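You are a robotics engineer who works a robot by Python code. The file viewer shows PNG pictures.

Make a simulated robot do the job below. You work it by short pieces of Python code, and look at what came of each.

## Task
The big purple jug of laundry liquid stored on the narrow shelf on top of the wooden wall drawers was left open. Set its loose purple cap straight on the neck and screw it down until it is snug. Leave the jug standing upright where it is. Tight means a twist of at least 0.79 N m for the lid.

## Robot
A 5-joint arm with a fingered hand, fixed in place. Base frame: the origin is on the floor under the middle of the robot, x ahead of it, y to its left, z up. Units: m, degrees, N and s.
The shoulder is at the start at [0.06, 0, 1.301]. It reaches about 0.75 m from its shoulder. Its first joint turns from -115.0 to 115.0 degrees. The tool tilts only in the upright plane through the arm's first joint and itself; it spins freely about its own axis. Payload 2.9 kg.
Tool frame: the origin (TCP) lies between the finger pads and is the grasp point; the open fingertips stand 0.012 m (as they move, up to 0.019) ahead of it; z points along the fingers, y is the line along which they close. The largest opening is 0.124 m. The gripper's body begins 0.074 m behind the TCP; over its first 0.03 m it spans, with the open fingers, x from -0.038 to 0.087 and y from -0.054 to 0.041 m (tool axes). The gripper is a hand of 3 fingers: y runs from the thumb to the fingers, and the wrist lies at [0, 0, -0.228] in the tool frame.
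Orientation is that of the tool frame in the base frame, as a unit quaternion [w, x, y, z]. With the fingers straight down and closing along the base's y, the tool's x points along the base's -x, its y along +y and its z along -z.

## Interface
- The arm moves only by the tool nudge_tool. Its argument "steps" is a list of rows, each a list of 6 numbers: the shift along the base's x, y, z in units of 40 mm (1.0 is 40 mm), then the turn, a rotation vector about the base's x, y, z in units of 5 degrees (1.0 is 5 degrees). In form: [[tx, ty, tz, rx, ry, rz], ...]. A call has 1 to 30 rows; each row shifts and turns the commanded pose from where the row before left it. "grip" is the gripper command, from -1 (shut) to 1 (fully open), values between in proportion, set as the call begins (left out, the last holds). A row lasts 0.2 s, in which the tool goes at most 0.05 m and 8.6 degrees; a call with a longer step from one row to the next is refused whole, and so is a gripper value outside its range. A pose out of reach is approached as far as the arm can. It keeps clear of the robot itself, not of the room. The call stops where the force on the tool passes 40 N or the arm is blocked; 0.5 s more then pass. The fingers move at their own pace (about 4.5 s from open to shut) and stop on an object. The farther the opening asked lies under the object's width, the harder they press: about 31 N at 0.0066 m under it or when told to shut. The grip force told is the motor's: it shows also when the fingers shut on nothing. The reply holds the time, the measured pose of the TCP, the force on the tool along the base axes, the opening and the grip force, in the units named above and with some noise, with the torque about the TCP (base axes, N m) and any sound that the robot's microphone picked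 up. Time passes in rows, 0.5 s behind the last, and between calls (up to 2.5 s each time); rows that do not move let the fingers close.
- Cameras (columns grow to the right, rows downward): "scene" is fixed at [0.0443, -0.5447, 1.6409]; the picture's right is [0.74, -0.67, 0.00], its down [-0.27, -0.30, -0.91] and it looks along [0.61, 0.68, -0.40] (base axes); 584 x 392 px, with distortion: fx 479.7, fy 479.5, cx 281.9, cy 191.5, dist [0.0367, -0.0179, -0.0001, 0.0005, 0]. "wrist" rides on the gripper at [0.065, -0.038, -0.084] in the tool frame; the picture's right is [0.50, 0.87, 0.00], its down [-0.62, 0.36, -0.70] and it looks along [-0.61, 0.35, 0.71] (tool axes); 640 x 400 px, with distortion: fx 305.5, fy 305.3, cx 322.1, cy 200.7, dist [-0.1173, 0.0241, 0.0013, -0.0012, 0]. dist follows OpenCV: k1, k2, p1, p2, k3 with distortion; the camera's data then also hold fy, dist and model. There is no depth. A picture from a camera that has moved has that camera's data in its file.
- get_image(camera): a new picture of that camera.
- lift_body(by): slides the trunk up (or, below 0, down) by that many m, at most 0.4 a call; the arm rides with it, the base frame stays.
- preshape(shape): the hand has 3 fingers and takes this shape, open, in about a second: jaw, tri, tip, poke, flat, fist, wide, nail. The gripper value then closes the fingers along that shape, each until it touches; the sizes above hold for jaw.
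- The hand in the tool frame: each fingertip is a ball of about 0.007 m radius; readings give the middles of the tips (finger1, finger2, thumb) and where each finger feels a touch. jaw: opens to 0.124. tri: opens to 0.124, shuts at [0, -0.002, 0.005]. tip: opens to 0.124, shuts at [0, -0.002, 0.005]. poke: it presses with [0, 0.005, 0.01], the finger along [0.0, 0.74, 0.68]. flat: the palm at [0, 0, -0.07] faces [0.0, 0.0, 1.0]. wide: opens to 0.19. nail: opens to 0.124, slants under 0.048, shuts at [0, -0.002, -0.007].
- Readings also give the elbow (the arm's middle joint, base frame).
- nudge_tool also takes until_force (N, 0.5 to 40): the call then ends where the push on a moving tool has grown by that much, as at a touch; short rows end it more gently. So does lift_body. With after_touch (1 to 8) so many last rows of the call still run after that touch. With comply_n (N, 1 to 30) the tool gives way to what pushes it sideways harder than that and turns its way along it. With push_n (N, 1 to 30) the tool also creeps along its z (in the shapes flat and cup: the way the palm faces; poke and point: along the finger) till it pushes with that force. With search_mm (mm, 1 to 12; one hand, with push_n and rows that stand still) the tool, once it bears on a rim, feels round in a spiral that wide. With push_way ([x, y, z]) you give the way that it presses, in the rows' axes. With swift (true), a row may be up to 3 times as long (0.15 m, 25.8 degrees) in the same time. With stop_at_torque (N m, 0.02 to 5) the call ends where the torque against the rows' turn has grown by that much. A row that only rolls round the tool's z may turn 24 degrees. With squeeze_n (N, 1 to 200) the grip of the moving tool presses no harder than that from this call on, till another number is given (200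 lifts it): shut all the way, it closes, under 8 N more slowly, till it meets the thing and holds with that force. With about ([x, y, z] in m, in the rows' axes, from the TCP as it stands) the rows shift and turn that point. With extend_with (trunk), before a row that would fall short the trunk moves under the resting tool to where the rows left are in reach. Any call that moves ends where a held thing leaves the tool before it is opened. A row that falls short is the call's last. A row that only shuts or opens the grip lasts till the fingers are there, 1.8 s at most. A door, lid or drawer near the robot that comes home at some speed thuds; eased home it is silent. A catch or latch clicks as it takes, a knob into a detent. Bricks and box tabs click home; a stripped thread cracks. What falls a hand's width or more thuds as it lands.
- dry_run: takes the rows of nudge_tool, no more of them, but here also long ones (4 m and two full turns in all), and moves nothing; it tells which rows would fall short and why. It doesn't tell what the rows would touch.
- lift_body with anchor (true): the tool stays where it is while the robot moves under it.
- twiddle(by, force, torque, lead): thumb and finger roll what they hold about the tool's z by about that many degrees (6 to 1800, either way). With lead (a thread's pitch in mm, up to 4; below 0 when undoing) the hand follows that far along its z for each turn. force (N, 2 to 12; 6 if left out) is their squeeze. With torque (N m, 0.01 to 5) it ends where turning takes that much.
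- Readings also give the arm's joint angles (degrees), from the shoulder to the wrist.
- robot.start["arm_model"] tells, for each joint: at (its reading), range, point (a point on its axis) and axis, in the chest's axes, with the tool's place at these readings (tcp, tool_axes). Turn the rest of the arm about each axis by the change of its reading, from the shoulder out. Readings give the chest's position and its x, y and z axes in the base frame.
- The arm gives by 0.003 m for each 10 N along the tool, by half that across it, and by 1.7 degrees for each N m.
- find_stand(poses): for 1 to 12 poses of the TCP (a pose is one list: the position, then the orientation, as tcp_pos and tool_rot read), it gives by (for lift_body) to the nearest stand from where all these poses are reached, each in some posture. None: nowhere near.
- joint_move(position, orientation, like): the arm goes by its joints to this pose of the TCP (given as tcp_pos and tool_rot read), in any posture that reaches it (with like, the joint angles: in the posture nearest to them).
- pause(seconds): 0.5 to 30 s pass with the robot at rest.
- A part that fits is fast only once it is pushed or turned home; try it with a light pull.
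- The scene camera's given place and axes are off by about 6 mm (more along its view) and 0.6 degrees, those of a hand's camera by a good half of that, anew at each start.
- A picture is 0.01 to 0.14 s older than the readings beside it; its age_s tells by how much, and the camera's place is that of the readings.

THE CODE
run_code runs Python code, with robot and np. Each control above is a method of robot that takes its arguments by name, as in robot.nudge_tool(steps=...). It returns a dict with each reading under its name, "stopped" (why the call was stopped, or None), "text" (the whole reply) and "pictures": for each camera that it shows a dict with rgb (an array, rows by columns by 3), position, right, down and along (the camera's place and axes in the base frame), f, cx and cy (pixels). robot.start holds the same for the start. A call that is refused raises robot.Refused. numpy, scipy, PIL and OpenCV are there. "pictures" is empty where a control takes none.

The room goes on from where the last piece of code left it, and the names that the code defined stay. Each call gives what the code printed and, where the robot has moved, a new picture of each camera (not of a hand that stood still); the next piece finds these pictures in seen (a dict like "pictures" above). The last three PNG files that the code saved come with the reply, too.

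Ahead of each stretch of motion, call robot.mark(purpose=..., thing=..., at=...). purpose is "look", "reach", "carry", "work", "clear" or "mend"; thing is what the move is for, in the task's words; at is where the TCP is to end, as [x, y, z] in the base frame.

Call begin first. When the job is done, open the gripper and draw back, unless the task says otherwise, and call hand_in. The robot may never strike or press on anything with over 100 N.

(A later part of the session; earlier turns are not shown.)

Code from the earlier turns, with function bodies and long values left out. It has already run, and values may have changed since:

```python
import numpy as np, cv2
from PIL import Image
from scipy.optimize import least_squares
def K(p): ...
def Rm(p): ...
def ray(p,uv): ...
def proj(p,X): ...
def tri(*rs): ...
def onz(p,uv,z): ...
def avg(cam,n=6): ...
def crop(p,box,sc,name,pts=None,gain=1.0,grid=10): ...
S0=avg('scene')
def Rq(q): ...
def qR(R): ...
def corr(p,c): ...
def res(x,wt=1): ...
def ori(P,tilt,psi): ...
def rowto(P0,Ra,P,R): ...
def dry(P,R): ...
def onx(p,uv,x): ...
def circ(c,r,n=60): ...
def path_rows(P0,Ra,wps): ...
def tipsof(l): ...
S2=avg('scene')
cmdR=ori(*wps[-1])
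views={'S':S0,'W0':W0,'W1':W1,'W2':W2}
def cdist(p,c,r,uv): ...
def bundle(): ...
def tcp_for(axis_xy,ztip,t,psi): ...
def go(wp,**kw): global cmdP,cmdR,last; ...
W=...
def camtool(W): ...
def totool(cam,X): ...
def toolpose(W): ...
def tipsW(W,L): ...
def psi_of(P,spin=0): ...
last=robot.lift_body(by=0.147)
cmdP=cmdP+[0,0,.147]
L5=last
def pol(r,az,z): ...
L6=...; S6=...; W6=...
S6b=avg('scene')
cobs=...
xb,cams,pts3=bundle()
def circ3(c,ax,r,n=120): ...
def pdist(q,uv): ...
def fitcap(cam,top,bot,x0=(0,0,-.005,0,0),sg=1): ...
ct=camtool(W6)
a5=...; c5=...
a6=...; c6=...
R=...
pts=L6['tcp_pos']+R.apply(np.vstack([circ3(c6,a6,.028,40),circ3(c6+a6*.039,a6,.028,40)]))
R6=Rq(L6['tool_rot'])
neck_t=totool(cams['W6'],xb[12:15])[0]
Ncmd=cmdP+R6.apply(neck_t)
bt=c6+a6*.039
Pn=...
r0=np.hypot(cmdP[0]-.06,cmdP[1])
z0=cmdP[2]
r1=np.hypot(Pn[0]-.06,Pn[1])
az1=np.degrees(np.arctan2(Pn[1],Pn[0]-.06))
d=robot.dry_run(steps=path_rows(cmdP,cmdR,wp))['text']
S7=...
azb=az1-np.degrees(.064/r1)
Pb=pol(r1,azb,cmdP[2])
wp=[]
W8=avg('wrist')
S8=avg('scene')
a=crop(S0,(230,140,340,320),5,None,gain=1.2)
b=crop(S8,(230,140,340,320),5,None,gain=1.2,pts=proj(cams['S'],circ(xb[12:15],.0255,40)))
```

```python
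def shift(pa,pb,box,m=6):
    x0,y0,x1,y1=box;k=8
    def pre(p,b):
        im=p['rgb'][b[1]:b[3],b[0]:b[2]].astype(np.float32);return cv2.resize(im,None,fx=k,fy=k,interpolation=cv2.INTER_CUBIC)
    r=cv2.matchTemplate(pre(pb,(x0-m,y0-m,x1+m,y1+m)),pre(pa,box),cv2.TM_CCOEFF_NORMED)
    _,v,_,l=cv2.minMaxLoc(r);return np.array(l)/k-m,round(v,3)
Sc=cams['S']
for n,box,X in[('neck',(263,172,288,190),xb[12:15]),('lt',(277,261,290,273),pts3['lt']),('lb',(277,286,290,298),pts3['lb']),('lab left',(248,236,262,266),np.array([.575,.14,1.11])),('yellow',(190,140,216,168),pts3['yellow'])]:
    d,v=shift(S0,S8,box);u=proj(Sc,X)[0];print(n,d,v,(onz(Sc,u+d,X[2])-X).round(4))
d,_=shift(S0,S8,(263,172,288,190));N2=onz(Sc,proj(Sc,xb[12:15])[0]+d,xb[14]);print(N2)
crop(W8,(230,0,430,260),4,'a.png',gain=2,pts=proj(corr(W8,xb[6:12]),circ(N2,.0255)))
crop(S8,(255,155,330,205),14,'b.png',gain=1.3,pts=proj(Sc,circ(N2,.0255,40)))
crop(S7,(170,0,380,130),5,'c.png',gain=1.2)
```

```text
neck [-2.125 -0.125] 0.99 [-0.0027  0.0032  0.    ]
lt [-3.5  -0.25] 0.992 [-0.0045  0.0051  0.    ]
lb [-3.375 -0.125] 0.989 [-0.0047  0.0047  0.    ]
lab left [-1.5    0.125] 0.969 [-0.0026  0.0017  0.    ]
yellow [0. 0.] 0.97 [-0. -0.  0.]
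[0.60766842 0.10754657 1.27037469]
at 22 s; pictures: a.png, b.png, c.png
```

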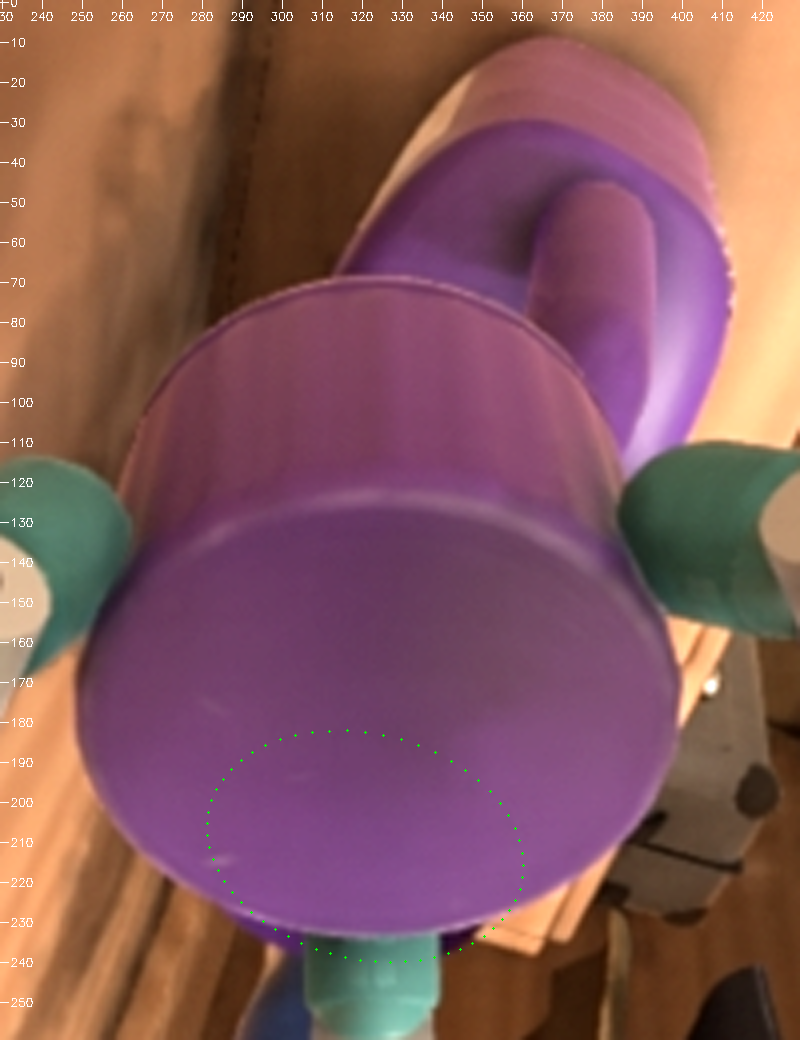

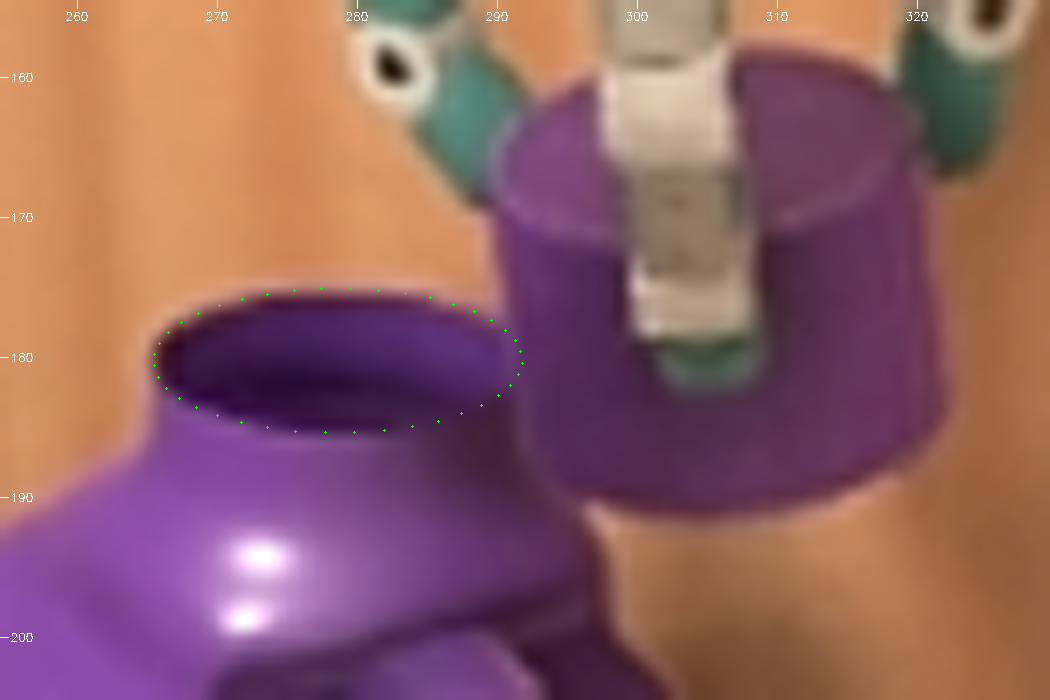

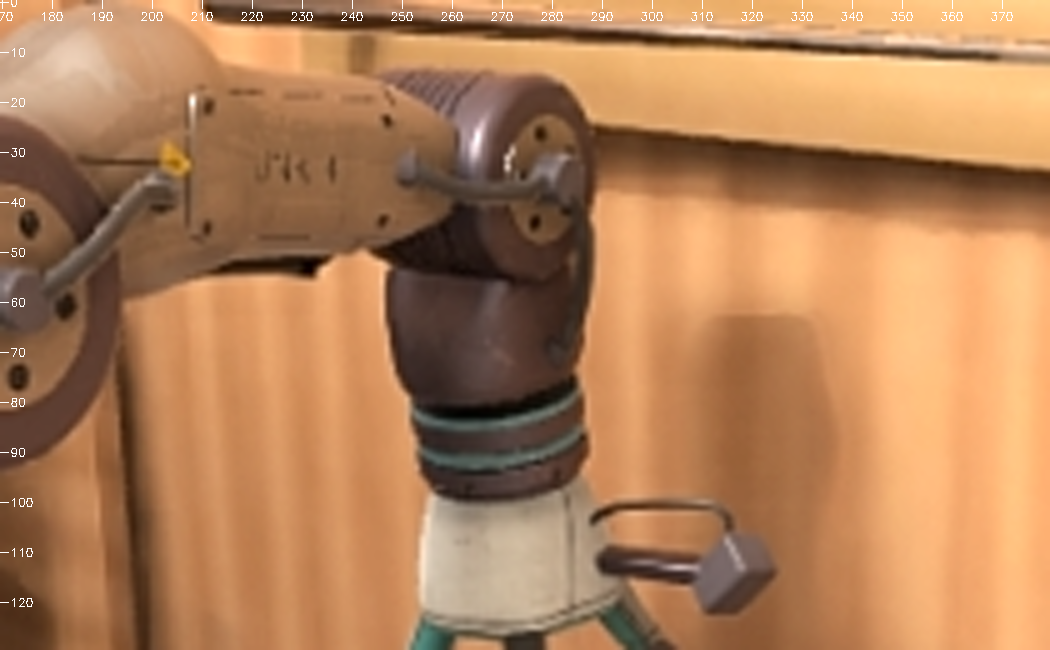

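```python
ys=np.arange(.45,-.35,-.001);zs=np.arange(1.60,1.30,-.001)
Y,Z=np.meshgrid(ys,zs);uv=proj(Sc,np.c_[np.full(Y.size,.70),Y.ravel(),Z.ravel()]).reshape(*Y.shape,2).astype(np.float32)
ims=[cv2.remap(S['rgb'],uv[...,0],uv[...,1],cv2.INTER_CUBIC) for S in(S2,S6)]
Image.fromarray(cv2.resize(np.vstack(ims),None,fx=1.6,fy=1.6,interpolation=cv2.INTER_CUBIC)).save('a.png')
prof=ims[0][:,170:650].astype(float).mean((1,2));print([(round(z,3),int(p)) for z,p in zip(zs[::3],prof[::3])])
def onx(p,uv,x):
    o_,d_=ray(p,uv);return o_+d_*(x-o_[0])/d_[0]
for u in[(212,4),(300,8),(584,24)]:print(u,[onx(Sc,u,x).round(3) for x in(.5,.55,.6,.65)])
print('shadow of wrist top',onx(Sc,(370,72),.7),onx(Sc,(322,62.5),.7))
a=crop(S2,(195,0,335,45),10,None,gain=1.0);b=crop(S2,(444,0,584,70),10,None,gain=1.0)
Image.fromarray(np.vstack([a,b])).save('b.png')
```

```text
[(np.float64(1.6), 12), (np.float64(1.597), 50), (np.float64(1.594), 86), (np.float64(1.591), 115), (np.float64(1.588), 141), (np.float64(1.585), 164), (np.float64(1.582), 152), (np.float64(1.579), 120), (np.float64(1.576), 111), (np.float64(1.573), 159), (np.float64(1.57), 172), (np.float64(1.567), 171), (np.float64(1.564), 168), (np.float64(1.561), 164), (np.float64(1.558), 161), (np.float64(1.555), 158), (np.float64(1.552), 155), (np.float64(1.549), 150), (np.float64(1.546), 121), (np.float64(1.543), 40), (np.float64(1.54), 50), (np.float64(1.537), 67), (np.float64(1.534), 83), (np.float64(1.531), 96), (np.float64(1.528), 111), (np.float64(1.525), 137), (np.float64(1.522), 157), (np.float64(1.519), 167), (np.float64(1.516), 170), (np.float64(1.513), 172), (np.float64(1.51), 172), (np.float64(1.507), 173), (np.float64(1.504), 173), (np.float64(1.501), 173), (np.float64(1.498), 172), (np.float64(1.495), 172), (np.float64(1.492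), 172), (np.float64(1.489), 172), (np.float64(1.486), 172), (np.float64(1.483), 172), (np.float64(1.48), 172), (np.float64(1.477), 171), (np.float64(1.474), 171), (np.float64(1.471), 171), (np.float64(1.468), 170), (np.float64(1.465), 170), (np.float64(1.462), 170), (np.float64(1.459), 170), (np.float64(1.456), 170), (np.float64(1.453), 170), (np.float64(1.45), 170), (np.float64(1.447), 170), (np.float64(1.444), 170), (np.float64(1.441), 170), (np.float64(1.438), 169), (np.float64(1.435), 169), (np.float64(1.432), 169), (np.float64(1.429), 169), (np.float64(1.426), 169), (np.float64(1.423), 169), (np.float64(1.42), 169), (np.float64(1.417), 169), (np.float64(1.414), 168), (np.float64(1.411), 168), (np.float64(1.408), 168), (np.float64(1.405), 168), (np.float64(1.402), 168), (np.float64(1.399), 167), (np.float64(1.396), 167), (np.float64(1.393), 166), (np.float64(1.39), 166), (np.float64(1.387), 166), (np.float64(1.384), 165), (np.float64(1.381), 165), (np.float64(1.378), 164), (np.float64(1.375), 164), (np.float64(1.372), 164), (np.float64(1.369), 163), (np.float64(1.366), 163), (np.float64(1.363), 162), (np.float64(1.36), 162), (np.float64(1.357), 162), (np.float64(1.354), 161), (np.float64(1.351), 161), (np.float64(1.348), 160), (np.float64(1.345), 160), (np.float64(1.342), 160), (np.float64(1.339), 159), (np.float64(1.336), 159), (np.float64(1.333), 159), (np.float64(1.33), 159), (np.float64(1.327), 158), (np.float64(1.324), 158), (np.float64(1.321), 158), (np.float64(1.318), 158), (np.float64(1.315), 157), (np.float64(1.312), 157), (np.float64(1.309), 157), (np.float64(1.306), 156), (np.float64(1.303), 155), (np.float64(1.3), 152)]
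(212, 4) [array([0.5  , 0.141, 1.59 ]), array([0.55 , 0.216, 1.585]), array([0.6  , 0.291, 1.58 ]), array([0.65 , 0.366, 1.575])]
(300, 8) [array([ 0.5  , -0.059,  1.594]), array([ 0.55 , -0.006,  1.589]), array([0.6  , 0.046, 1.584]), array([0.65 , 0.099, 1.58 ])]
(584, 24) [array([ 0.5  , -0.39 ,  1.596]), array([ 0.55 , -0.374,  1.591]), array([ 0.6  , -0.358,  1.587]), array([ 0.65 , -0.342,  1.583])]
shadow of wrist top [ 0.7        -0.02147228  1.48303781] [0.7        0.09082633 1.48493419]
at 22 s; pictures: a.png, b.png
```

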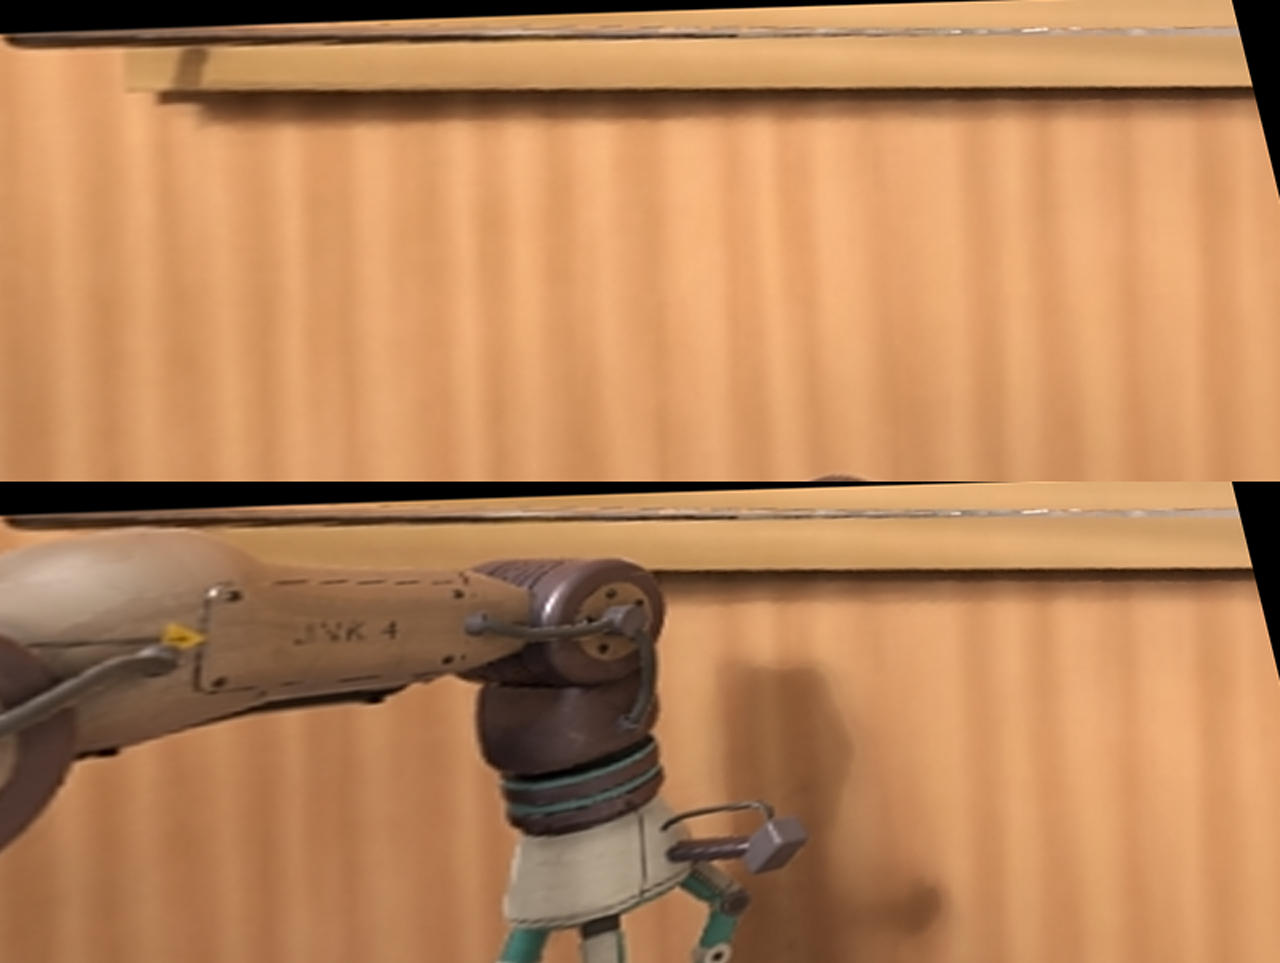

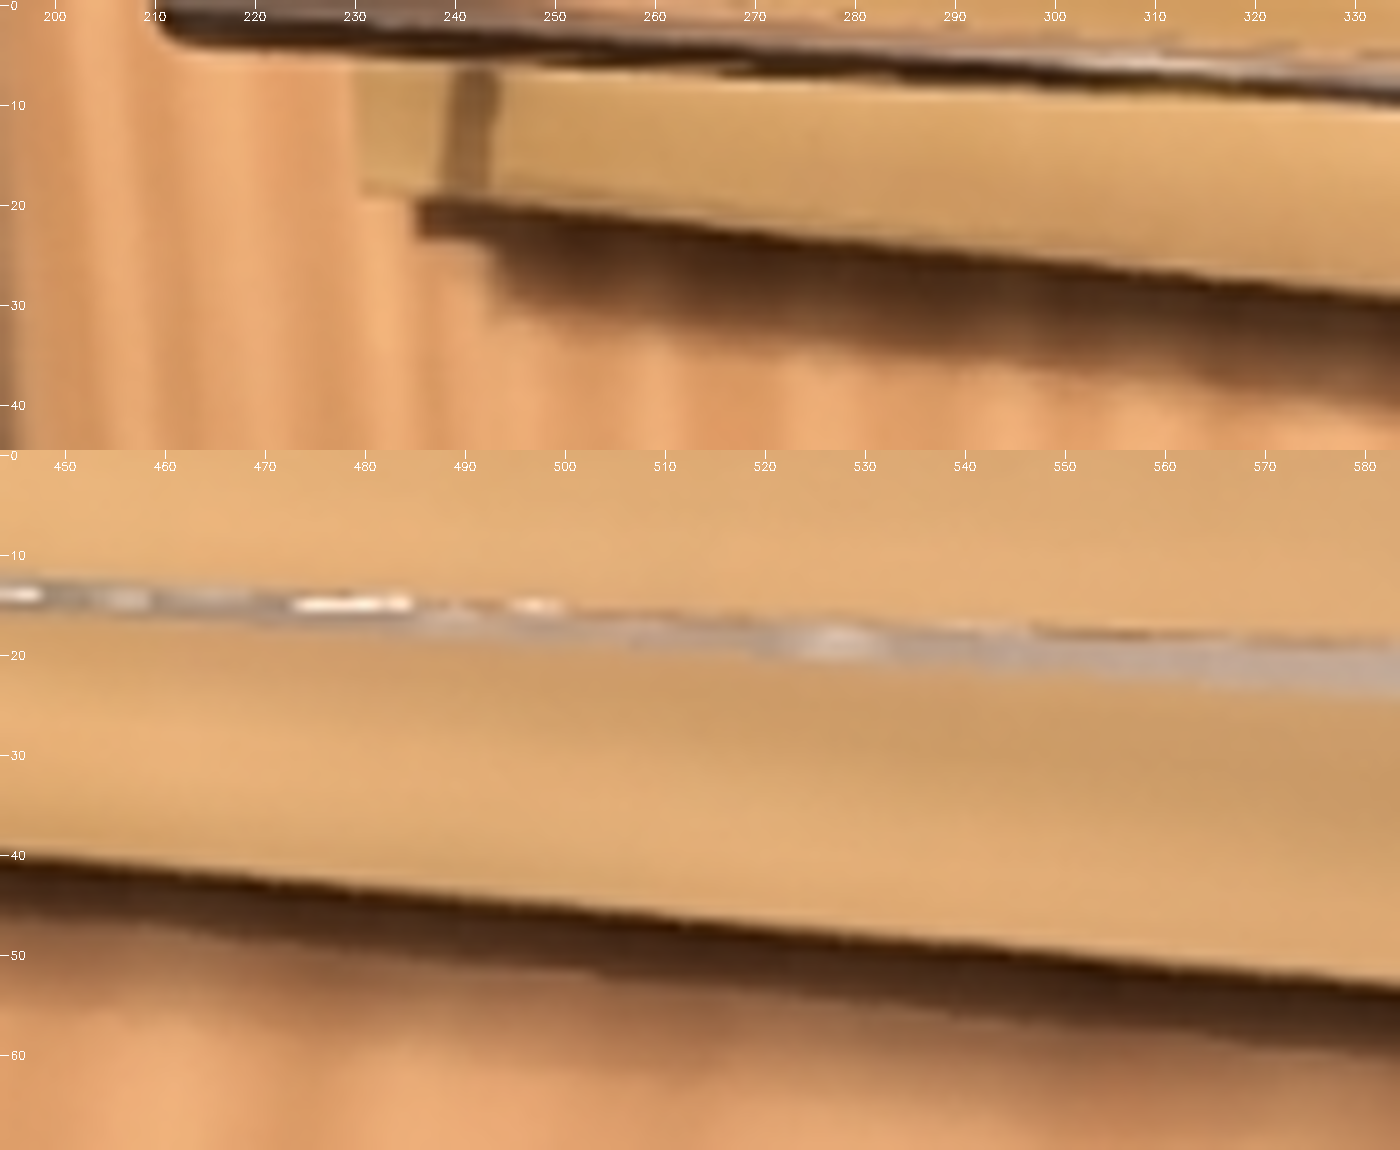

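```python
Ncmd=N2+[-.001,-.0004,0]
def tcp_bt(B,t,spin=0,bt_=None):
    b=bt if bt_ is None else bt_
    P=np.array(B,float)
    for _ in range(4):P=np.array(B)-ori(P,t,psi_of(P,spin)).apply(b)
    return (P,t,psi_of(P,spin))
B0=cmdP+cmdR.apply(bt);B1=np.r_[Ncmd[:2],1.322]
wp=[]
for uz,ul in[(.15,0),(.35,0),(.55,0),(.75,.01),(.9,.05),(1,.13),(1,.25),(1,.38),(1,.51),(1,.64),(1,.77),(1,.89),(1,1)]:
    wp.append(tcp_bt(B0+(B1-B0)*[ul,ul,uz],10.5+4*uz))
robot.mark(purpose='carry',thing='purple cap to the neck of the jug',at=wp[-1][0].tolist())
d=robot.dry_run(steps=path_rows(cmdP,cmdR,wp))['text'];print(d)
if d.startswith('every'):
    go(wp,until_force=3)
    L9=last;W9=avg('wrist');S9=avg('scene')
    crop(W9,(235,0,415,245),4,'a.png',gain=1.8,pts=proj(corr(W9,xb[6:12]),circ(N2,.0255)))
    crop(S9,(220,0,345,210),5,'b.png',gain=1.2,pts=proj(Sc,circ(N2,.0255,40)))
```

```text
every row is in reach
fingertips at the last pose, as now bent (base frame): [[0.58, 0.078, 1.348], [0.588, 0.135, 1.353], [0.629, 0.098, 1.361]]
t: 26.2
tcp_pos: [0.5987, 0.1024, 1.3597]
tool_rot: [0.108, -0.638, 0.76, -0.062]
contact_force: [-0.2, -0.7, -0.5]
moment: [0.0, -0.02, -0.01]
opening: 0.0519
gripper_force: 10.7
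shape: jaw
fingertips: [[0.0278, 0.0169, 0.0048], [-0.029, 0.0168, 0.0053], [-0.0003, -0.0311, 0.005]]
touch: [[0.024, 0.0152, 0.0049], [-0.0248, 0.0144, 0.0047], [-0.0014, -0.0276, 0.0047]]
joint angles: [-10.6, 55.5, 0.0, 44.0, 0.0, 66.2, -159.4]
elbow: [0.3142, 0.0465, 1.5867]
joints allow a turn about the tool's z of: [330.0, -10.0]
trunk travel left (down, up): [-0.989, 0.001]
chest position: [0.0026, 0.0018, 1.4464]
chest axes: [[1.0, 0.0, -0.0013], [0.0, 1.0, -0.0016], [0.0013, 0.0016, 1.0]]
cmd [0.598  0.1036 1.3595]
at 26 s; pictures: scene, wrist, a.png, b.png
```

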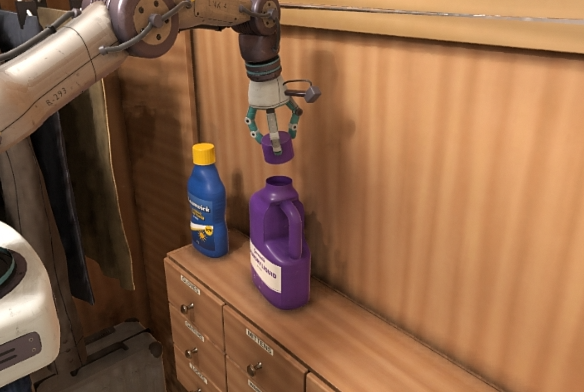

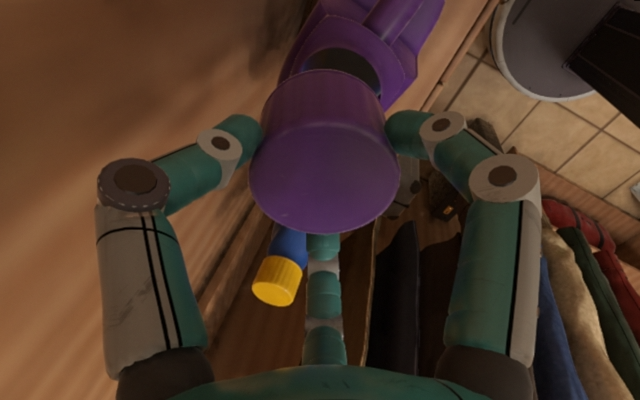

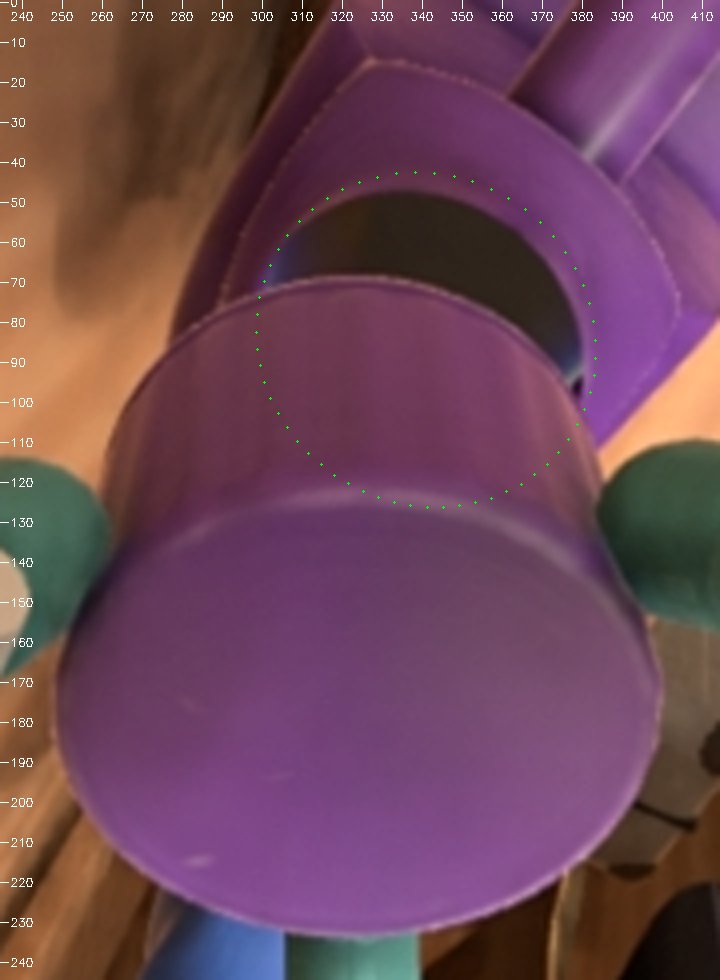

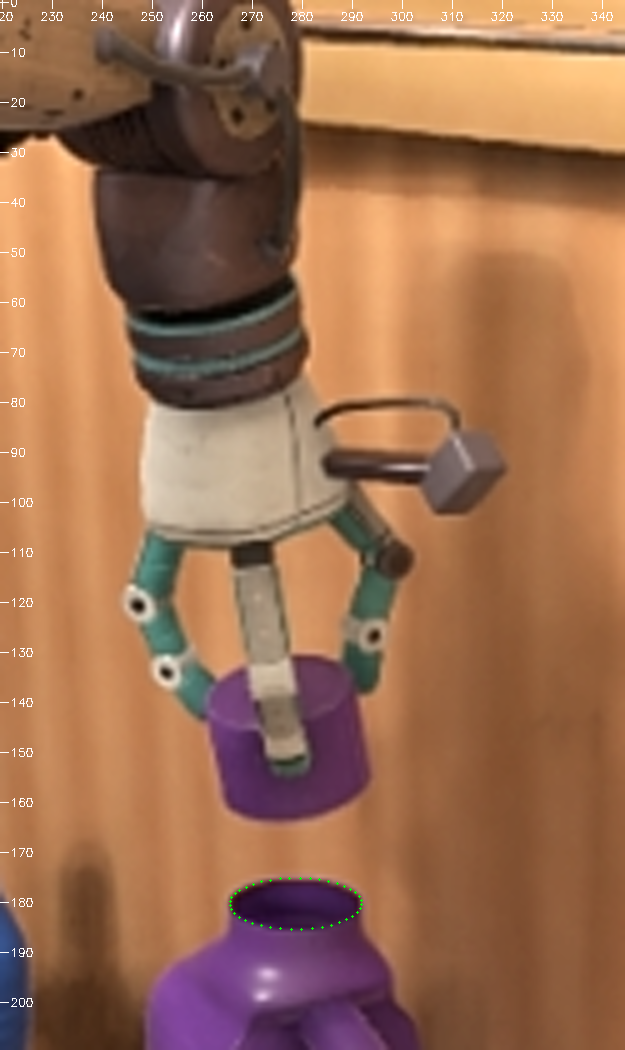

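```python
R9=Rq(L9['tool_rot']);P9=cmdP.copy()
def cam_at(P,R):
    q=dict(ct);q['position']=P+R.apply(ct['position']);q['right'],q['down'],q['along']=R.apply(Rm(ct));return q
c9=cam_at(P9,R9)
e=[(298.7,72),(302,63),(310,54.7),(322,49),(336,47),(350,49.5),(363,56.5),(373,67),(379,80),(380.5,94)]
for rr in(.0255,.025):
    r=least_squares(lambda x:cdist(c9,[x[0],x[1],1.2704],rr,e),N2[:2],x_scale=.001);print(rr,r.x,np.sqrt(np.mean(r.fun**2)))
N9=np.r_[r.x,1.2704]
c9t,a9=fitcap(ct,[(248.3,174),(252,196),(266,214),(290,227.5),(322,233.5),(352,229.5),(376,216),(392,199),(399.9,172),(394,149),(378,130.5),(352,119.7),(324,116.3),(296,120.7),(270,133.5),(254,152)],[(266,102),(275,88),(290,77),(306,70.5),(324,68.3),(342,70.8),(358,77.7),(372,89.5),(381,104)])
print('cap mouth',P9+R9.apply(c9t+a9*.039))
pts=P9+R9.apply(np.vstack([circ3(c9t,a9,.028,40),circ3(c9t+a9*.039,a9,.028,40)]))
crop(S9,(245,120,315,195),12,'b.png',gain=1.2,pts=proj(Sc,np.vstack([pts,circ(N9,.0255,40)])))
crop(W9,(285,35,395,115),9,'a.png',gain=2,pts=proj(c9,circ(N9,.025)))
```

```text
0.0255 [0.60884357 0.11034542] 0.4196501725821374
0.025 [0.60897143 0.1097365 ] 0.6828993411008079
rms 0.59 top [-0.0016  0.0015 -0.0005] axis [ 0.006 -0.01   1.   ] deg 0.7
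cap mouth [0.60653975 0.1068073  1.3220238 ]
at 26 s; pictures: b.png, a.png
```

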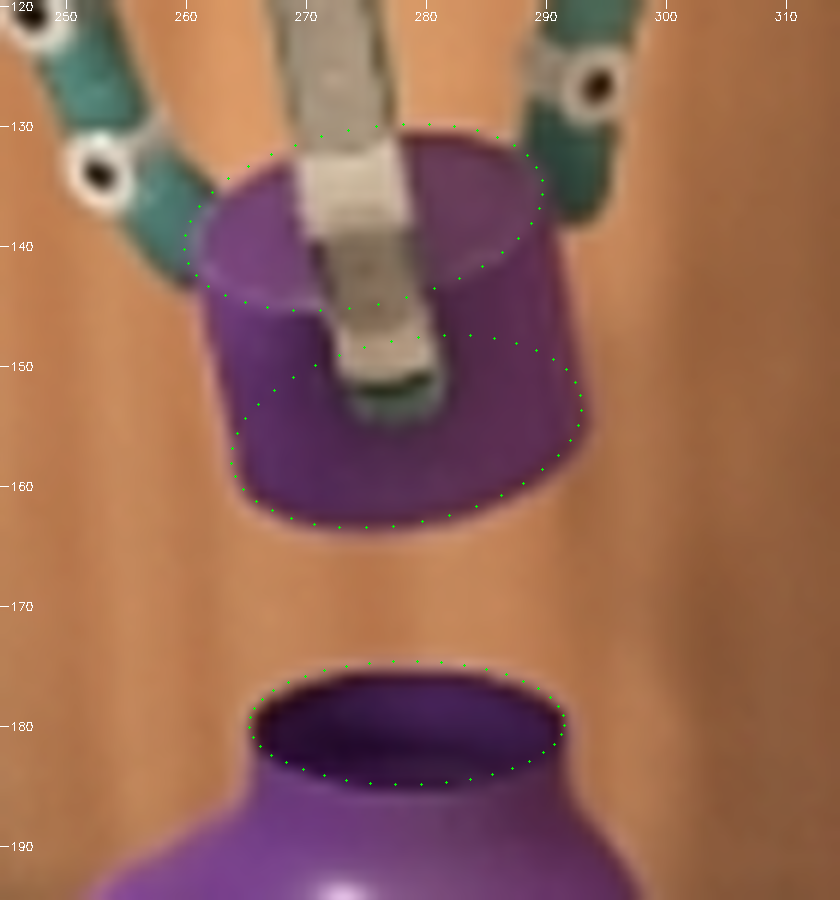

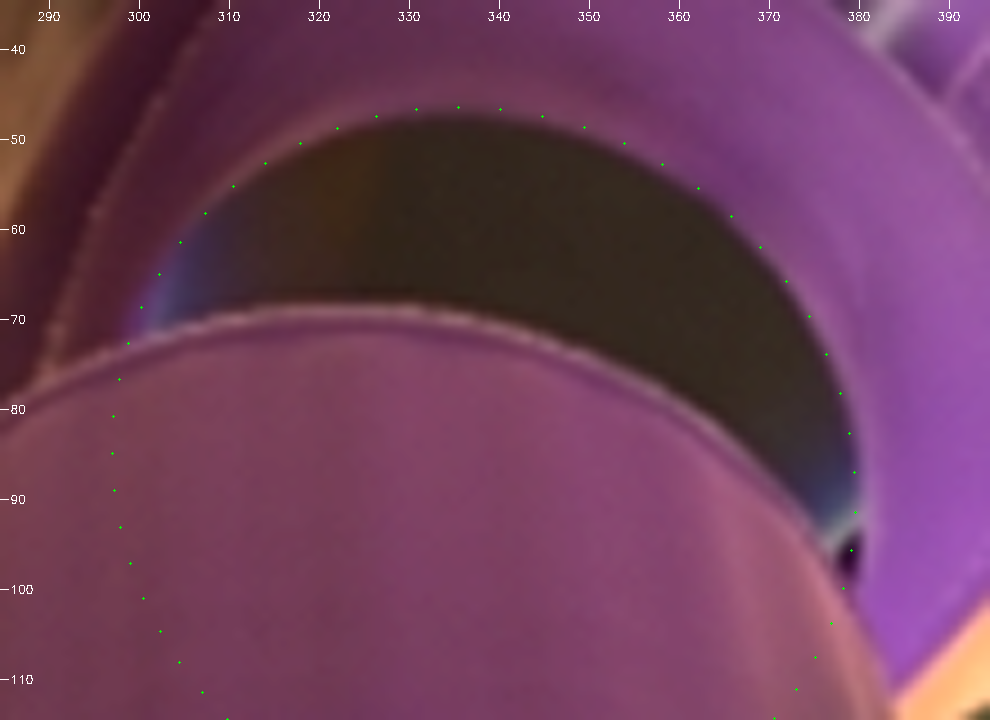

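```python
bt=c9t+a9*.039
B0=cmdP+cmdR.apply(bt);NX=np.array([.6085,.1102])
def leanz(z):return float(np.interp(z,[1.26,1.28,1.29,1.30,1.31,1.322],[9.5,10.1,10.5,11.1,12.3,14.5]))
wp=[]
for i,z in enumerate(np.arange(1.319,1.272,-.0025)):
    u=min(1,(i+1)/3);wp.append(tcp_bt(np.r_[B0[:2]+(NX-B0[:2])*u,z],leanz(z)))
robot.mark(purpose='carry',thing='purple cap onto the neck of the jug',at=wp[-1][0].tolist())
d=robot.dry_run(steps=path_rows(cmdP,cmdR,wp))['text'];print(d)
if d.startswith('every'):
    go(wp,until_force=2.5)
    L10=last;W10=avg('wrist');S10=avg('scene')
    print('mouth',L10['tcp_pos']+Rq(L10['tool_rot']).apply(bt))
    crop(W10,(235,0,415,245),4,'a.png',gain=1.8,pts=proj(corr(W10,xb[6:12]),circ(N9,.0255)))
    crop(S10,(240,125,320,205),12,'b.png',gain=1.2,pts=proj(Sc,circ(N2,.0255,40)))
```

```text
every row is in reach
fingertips at the last pose, as now bent (base frame): [[0.584, 0.082, 1.302], [0.592, 0.138, 1.305], [0.634, 0.101, 1.311]]
t: 29.7
tcp_pos: [0.6034, 0.1071, 1.3258]
tool_rot: [0.08, -0.643, 0.761, -0.045]
contact_force: [0.7, 0.1, 1.0]
moment: [0.03, -0.01, -0.02]
opening: 0.0524
gripper_force: 11.0
shape: jaw
fingertips: [[0.028, 0.0165, 0.0038], [-0.0298, 0.0173, 0.0034], [-0.0003, -0.0321, 0.0046]]
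touch: [[0.0239, 0.0154, 0.0038], [-0.0251, 0.015, 0.0038], [-0.0009, -0.0281, 0.005]]
joint angles: [-10.9, 66.2, 0.0, 28.0, 0.0, 75.3, -159.5]
elbow: [0.3374, 0.055, 1.5345]
joints allow a turn about the tool's z of: [330.0, -10.0]
trunk travel left (down, up): [-0.988, 0.002]
chest position: [0.0029, 0.0017, 1.4463]
chest axes: [[1.0, 0.0, -0.0014], [0.0, 1.0, -0.0015], [0.0014, 0.0015, 1.0]]
stopped in row 15: the force on the tool changed by as much as was asked; the commanded pose now lies on the row's line, as far along as the tool got
cmd [0.6029 0.1074 1.312 ]
mouth [0.60942077 0.10992216 1.28784758]
at 30 s; pictures: scene, wrist, a.png, b.png
```

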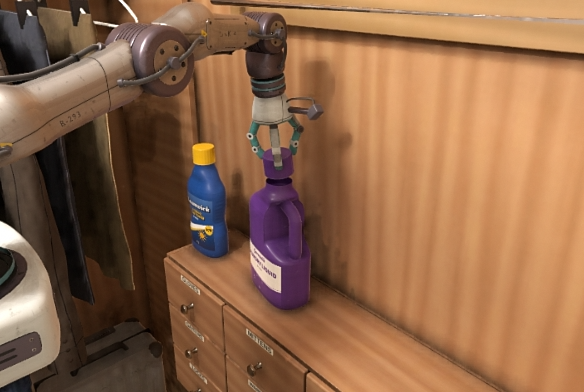

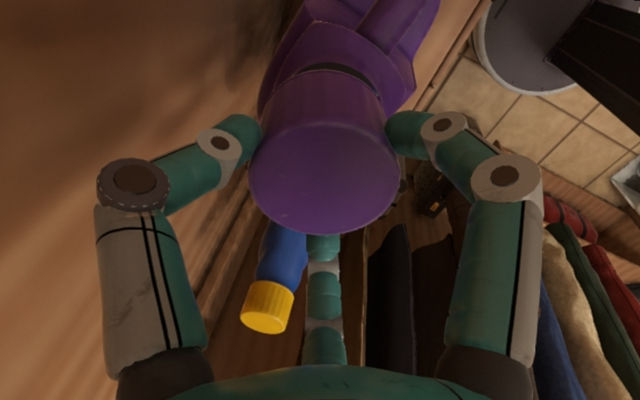

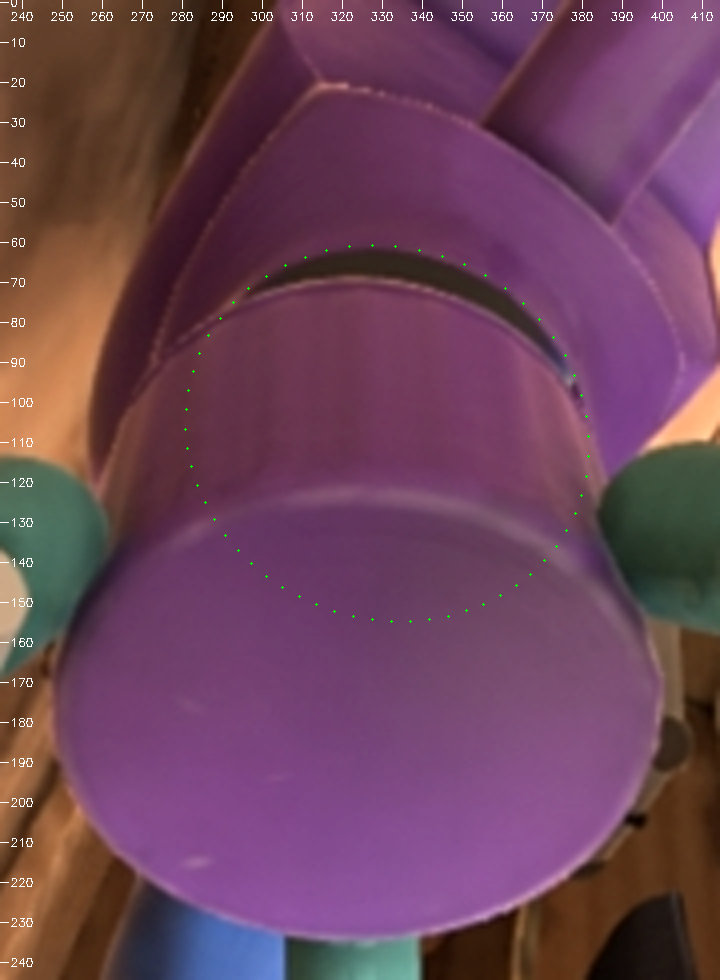

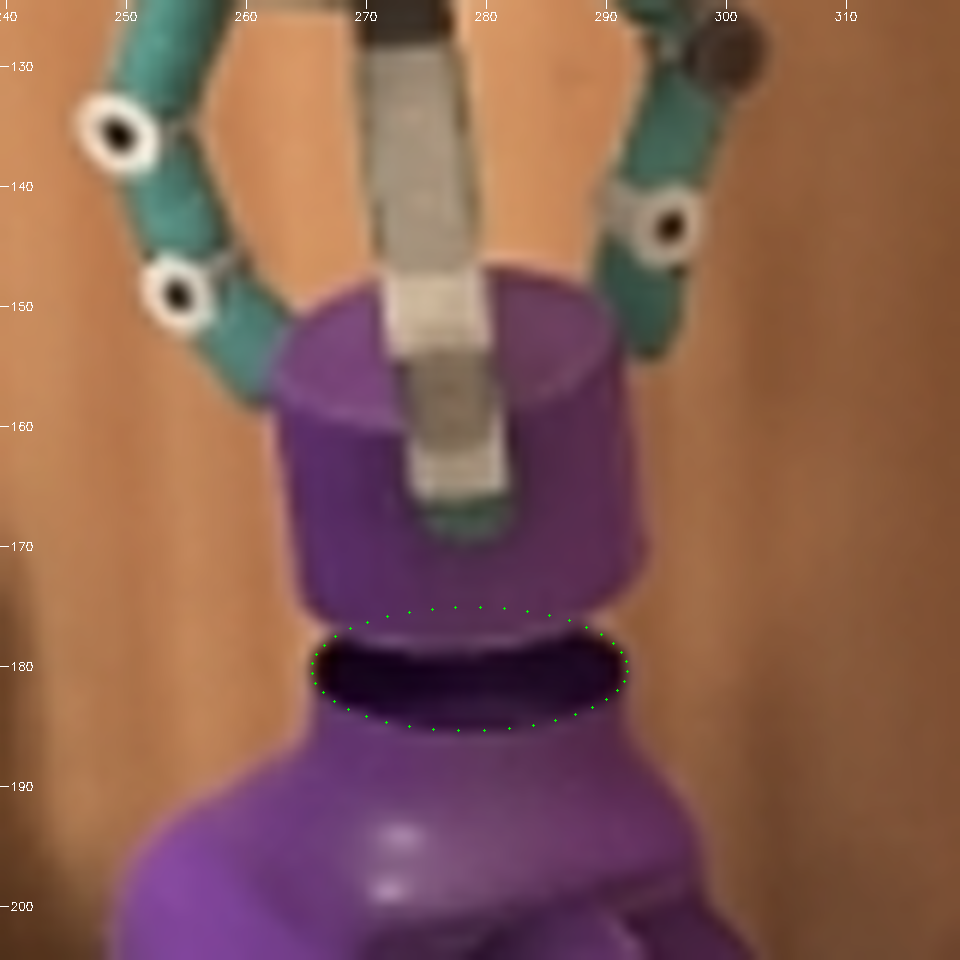

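```python
def sync():
    global cmdP,cmdR
    cmdP=np.array(last['tcp_pos']);cmdR=Rq(last['tool_rot'])
def show(tag=''):
    global W,S
    W=avg('wrist');S=avg('scene')
    a=crop(W,(215,0,435,260),3,None,gain=1.8,grid=20)
    b=crop(S,(240,127,320,205),10,None,gain=1.2,pts=proj(Sc,circ(N2,.0255,30)))
    Image.fromarray(np.hstack([a,b])).save(f'v{tag}.png')
last=robot.nudge_tool(steps=[[0]*6]*6,push_n=5,push_way=[0,0,-1]);print(last['text']);sync()
print('mouth',cmdP+cmdR.apply(bt));show()
```

```text
t: 31.5
tcp_pos: [0.6029, 0.1067, 1.3255]
tool_rot: [0.08, -0.643, 0.761, -0.045]
contact_force: [1.4, -0.1, 4.4]
mean force: [1.86, 0.13, 3.93]
moment: [0.02, -0.04, 0.01]
opening: 0.0527
gripper_force: 11.4
shape: jaw
fingertips: [[0.028, 0.0165, 0.0038], [-0.0294, 0.0162, 0.0042], [-0.0003, -0.0321, 0.0046]]
touch: [[0.0236, 0.0153, 0.0037], [-0.0257, 0.0154, 0.0038], [-0.0007, -0.0285, 0.0051]]
joint angles: [-10.9, 66.1, 0.0, 28.6, 0.0, 74.7, -159.5]
elbow: [0.3363, 0.0516, 1.5367]
joints allow a turn about the tool's z of: [330.0, -10.0]
trunk travel left (down, up): [-0.988, 0.002]
chest position: [0.0025, 0.0015, 1.4464]
chest axes: [[1.0, -0.0001, -0.0012], [0.0, 1.0, -0.0014], [0.0012, 0.0014, 1.0]]
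mouth [0.60892077 0.10952216 1.28754758]
at 31 s; pictures: scene, wrist, v.png
```

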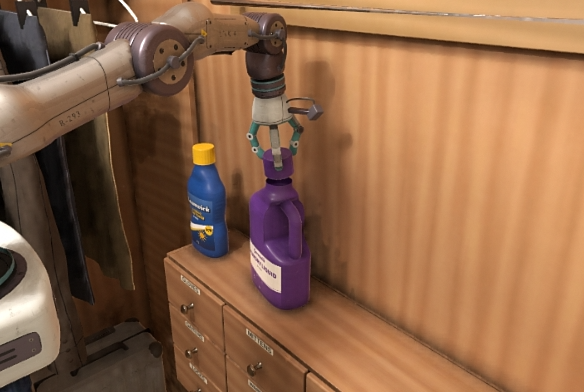

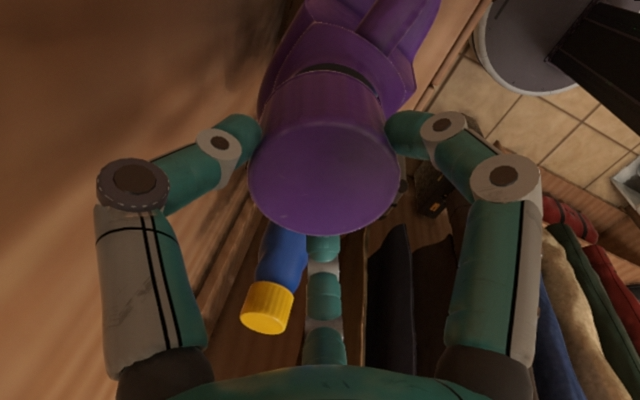

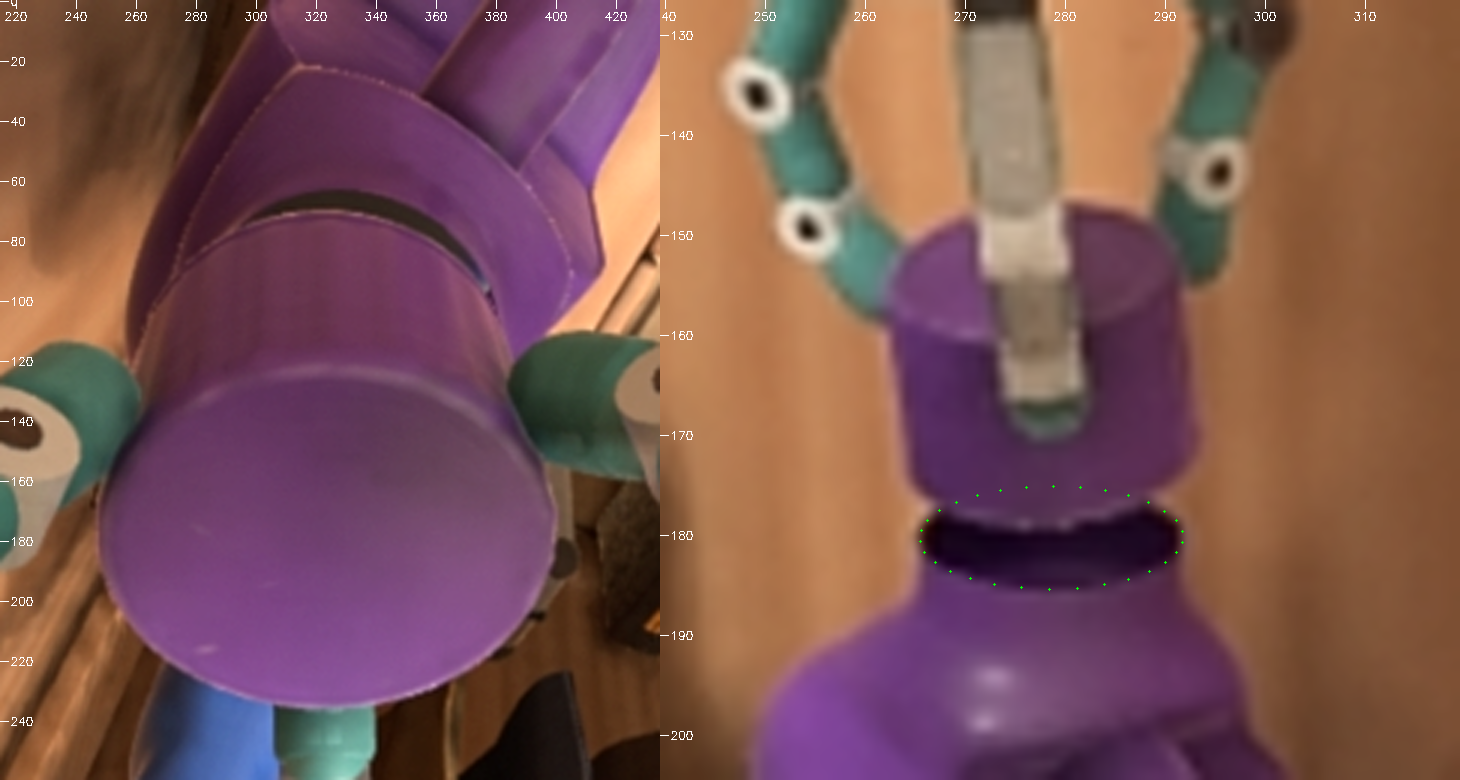

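```python
L11,W11,S11=last,W,S
from scipy.ndimage import map_coordinates,gaussian_filter1d
crop(W11,(240,50,410,245),6,'a.png',gain=2)
c11=cam_at(cmdP,cmdR)
print(shift(S8,S11,(258,186,296,204)))
pts=cmdP+cmdR.apply(np.vstack([circ3(c9t,a9,.028,40),circ3(c9t+a9*.039,a9,.028,40)]))
crop(S11,(252,140,306,195),18,'b.png',gain=1.3,pts=proj(Sc,np.vstack([pts,circ(np.r_[NX,1.2704],.0255,40)])),grid=5)
```

```text
(array([0.125, 0.125]), 0.866)
at 31 s; pictures: a.png, b.png
```

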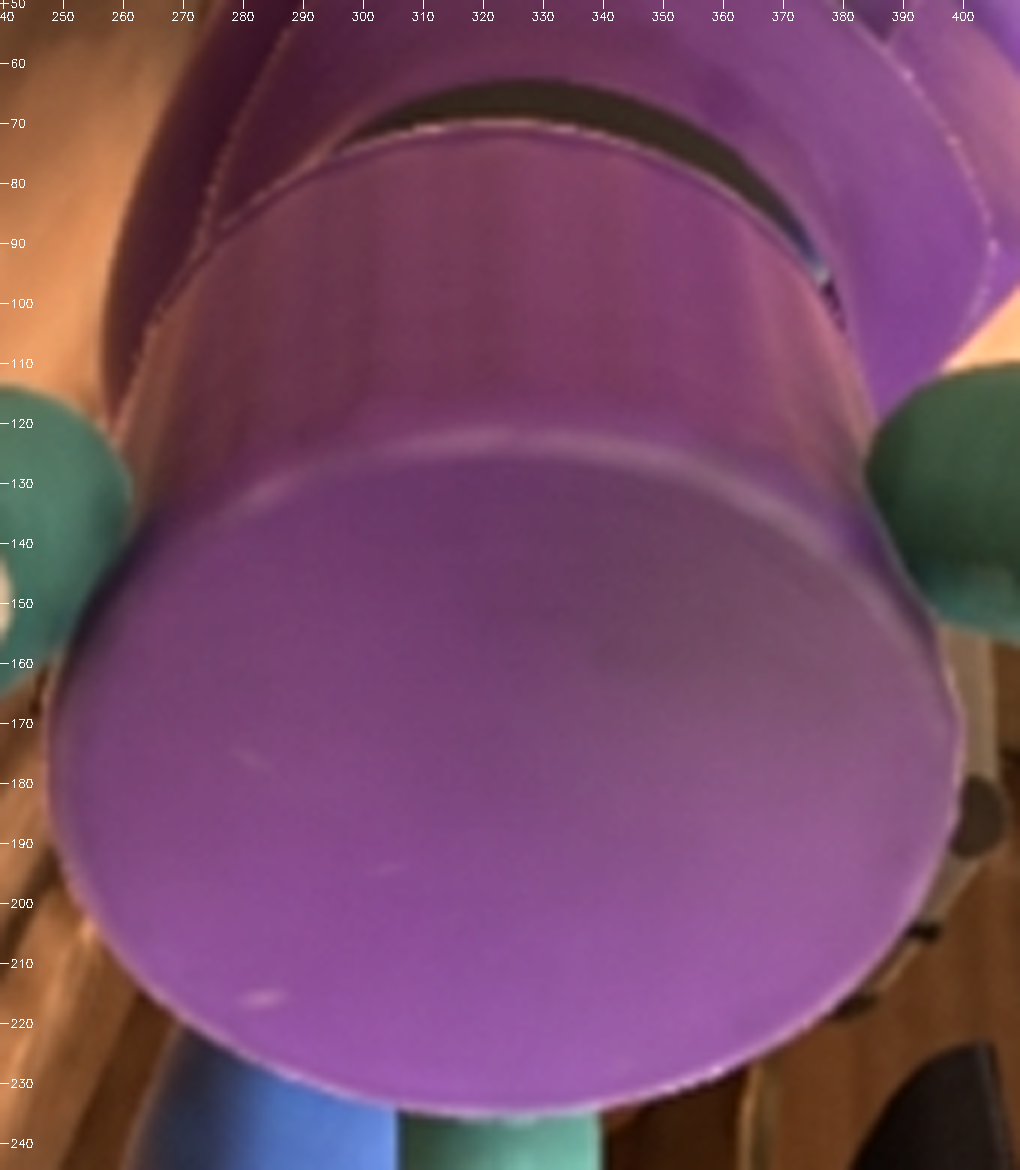

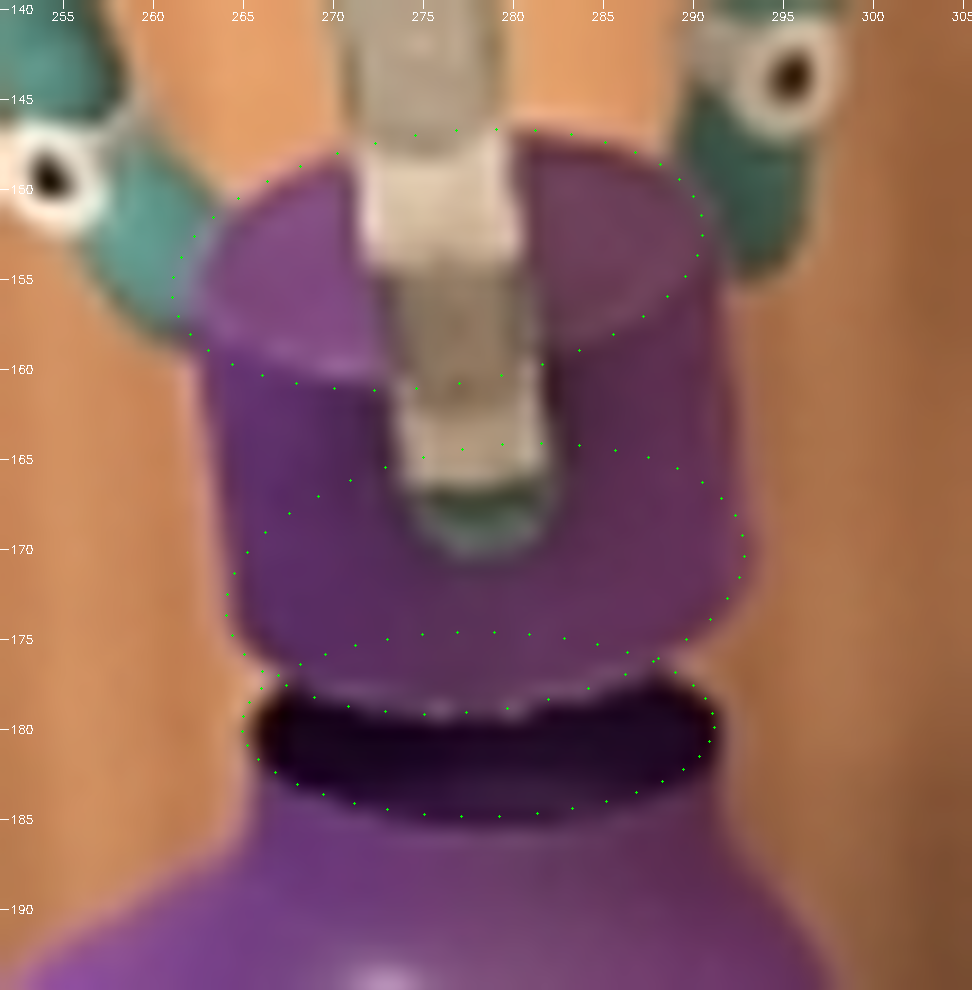

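```python
c11t,a11=fitcap(ct,[(247,176),(251.5,197),(266,216),(290,229.7),(322,235.7),(352,231),(376,217.5),(392,199.5),(399.8,172),(394,149.5),(378,130.7),(352,120),(324,116.7),(296,121.3),(270,134),(253.5,153)],[(265,103.5),(275,88.3),(290,77.5),(306,71.3),(324,69.3),(342,72),(358,79),(372,91),(380,105)])
e=[(296,73.3),(305,67),(315,63.7),(327,62.5),(340,64),(352,68.3),(363,75.3),(372,85),(378,95),(380.3,103)]
for rr,zz in((.0255,1.2704),(.025,1.2704),(.0255,1.269)):
    r=least_squares(lambda x:cdist(c11,[x[0],x[1],zz],rr,e),N2[:2],x_scale=.001);print(rr,r.x,np.sqrt(np.mean(r.fun**2)))
print('mouth',cmdP+cmdR.apply(c11t+a11*.039),cmdR.apply(a11))
```

```text
rms 0.66 top [-0.0015  0.0014 -0.0013] axis [-0.005 -0.011  1.   ] deg 0.7
0.0255 [0.60783534 0.1101023 ] 0.235290385928688
0.025 [0.60787824 0.10950384] 0.423656867216257
0.0255 [0.60780186 0.11052512] 0.32554803756886663
mouth [0.6090352  0.10982717 1.28840724] [ 0.1909447   0.03789273 -0.98086914]
at 31 s; pictures: none, as the robot has not moved
```

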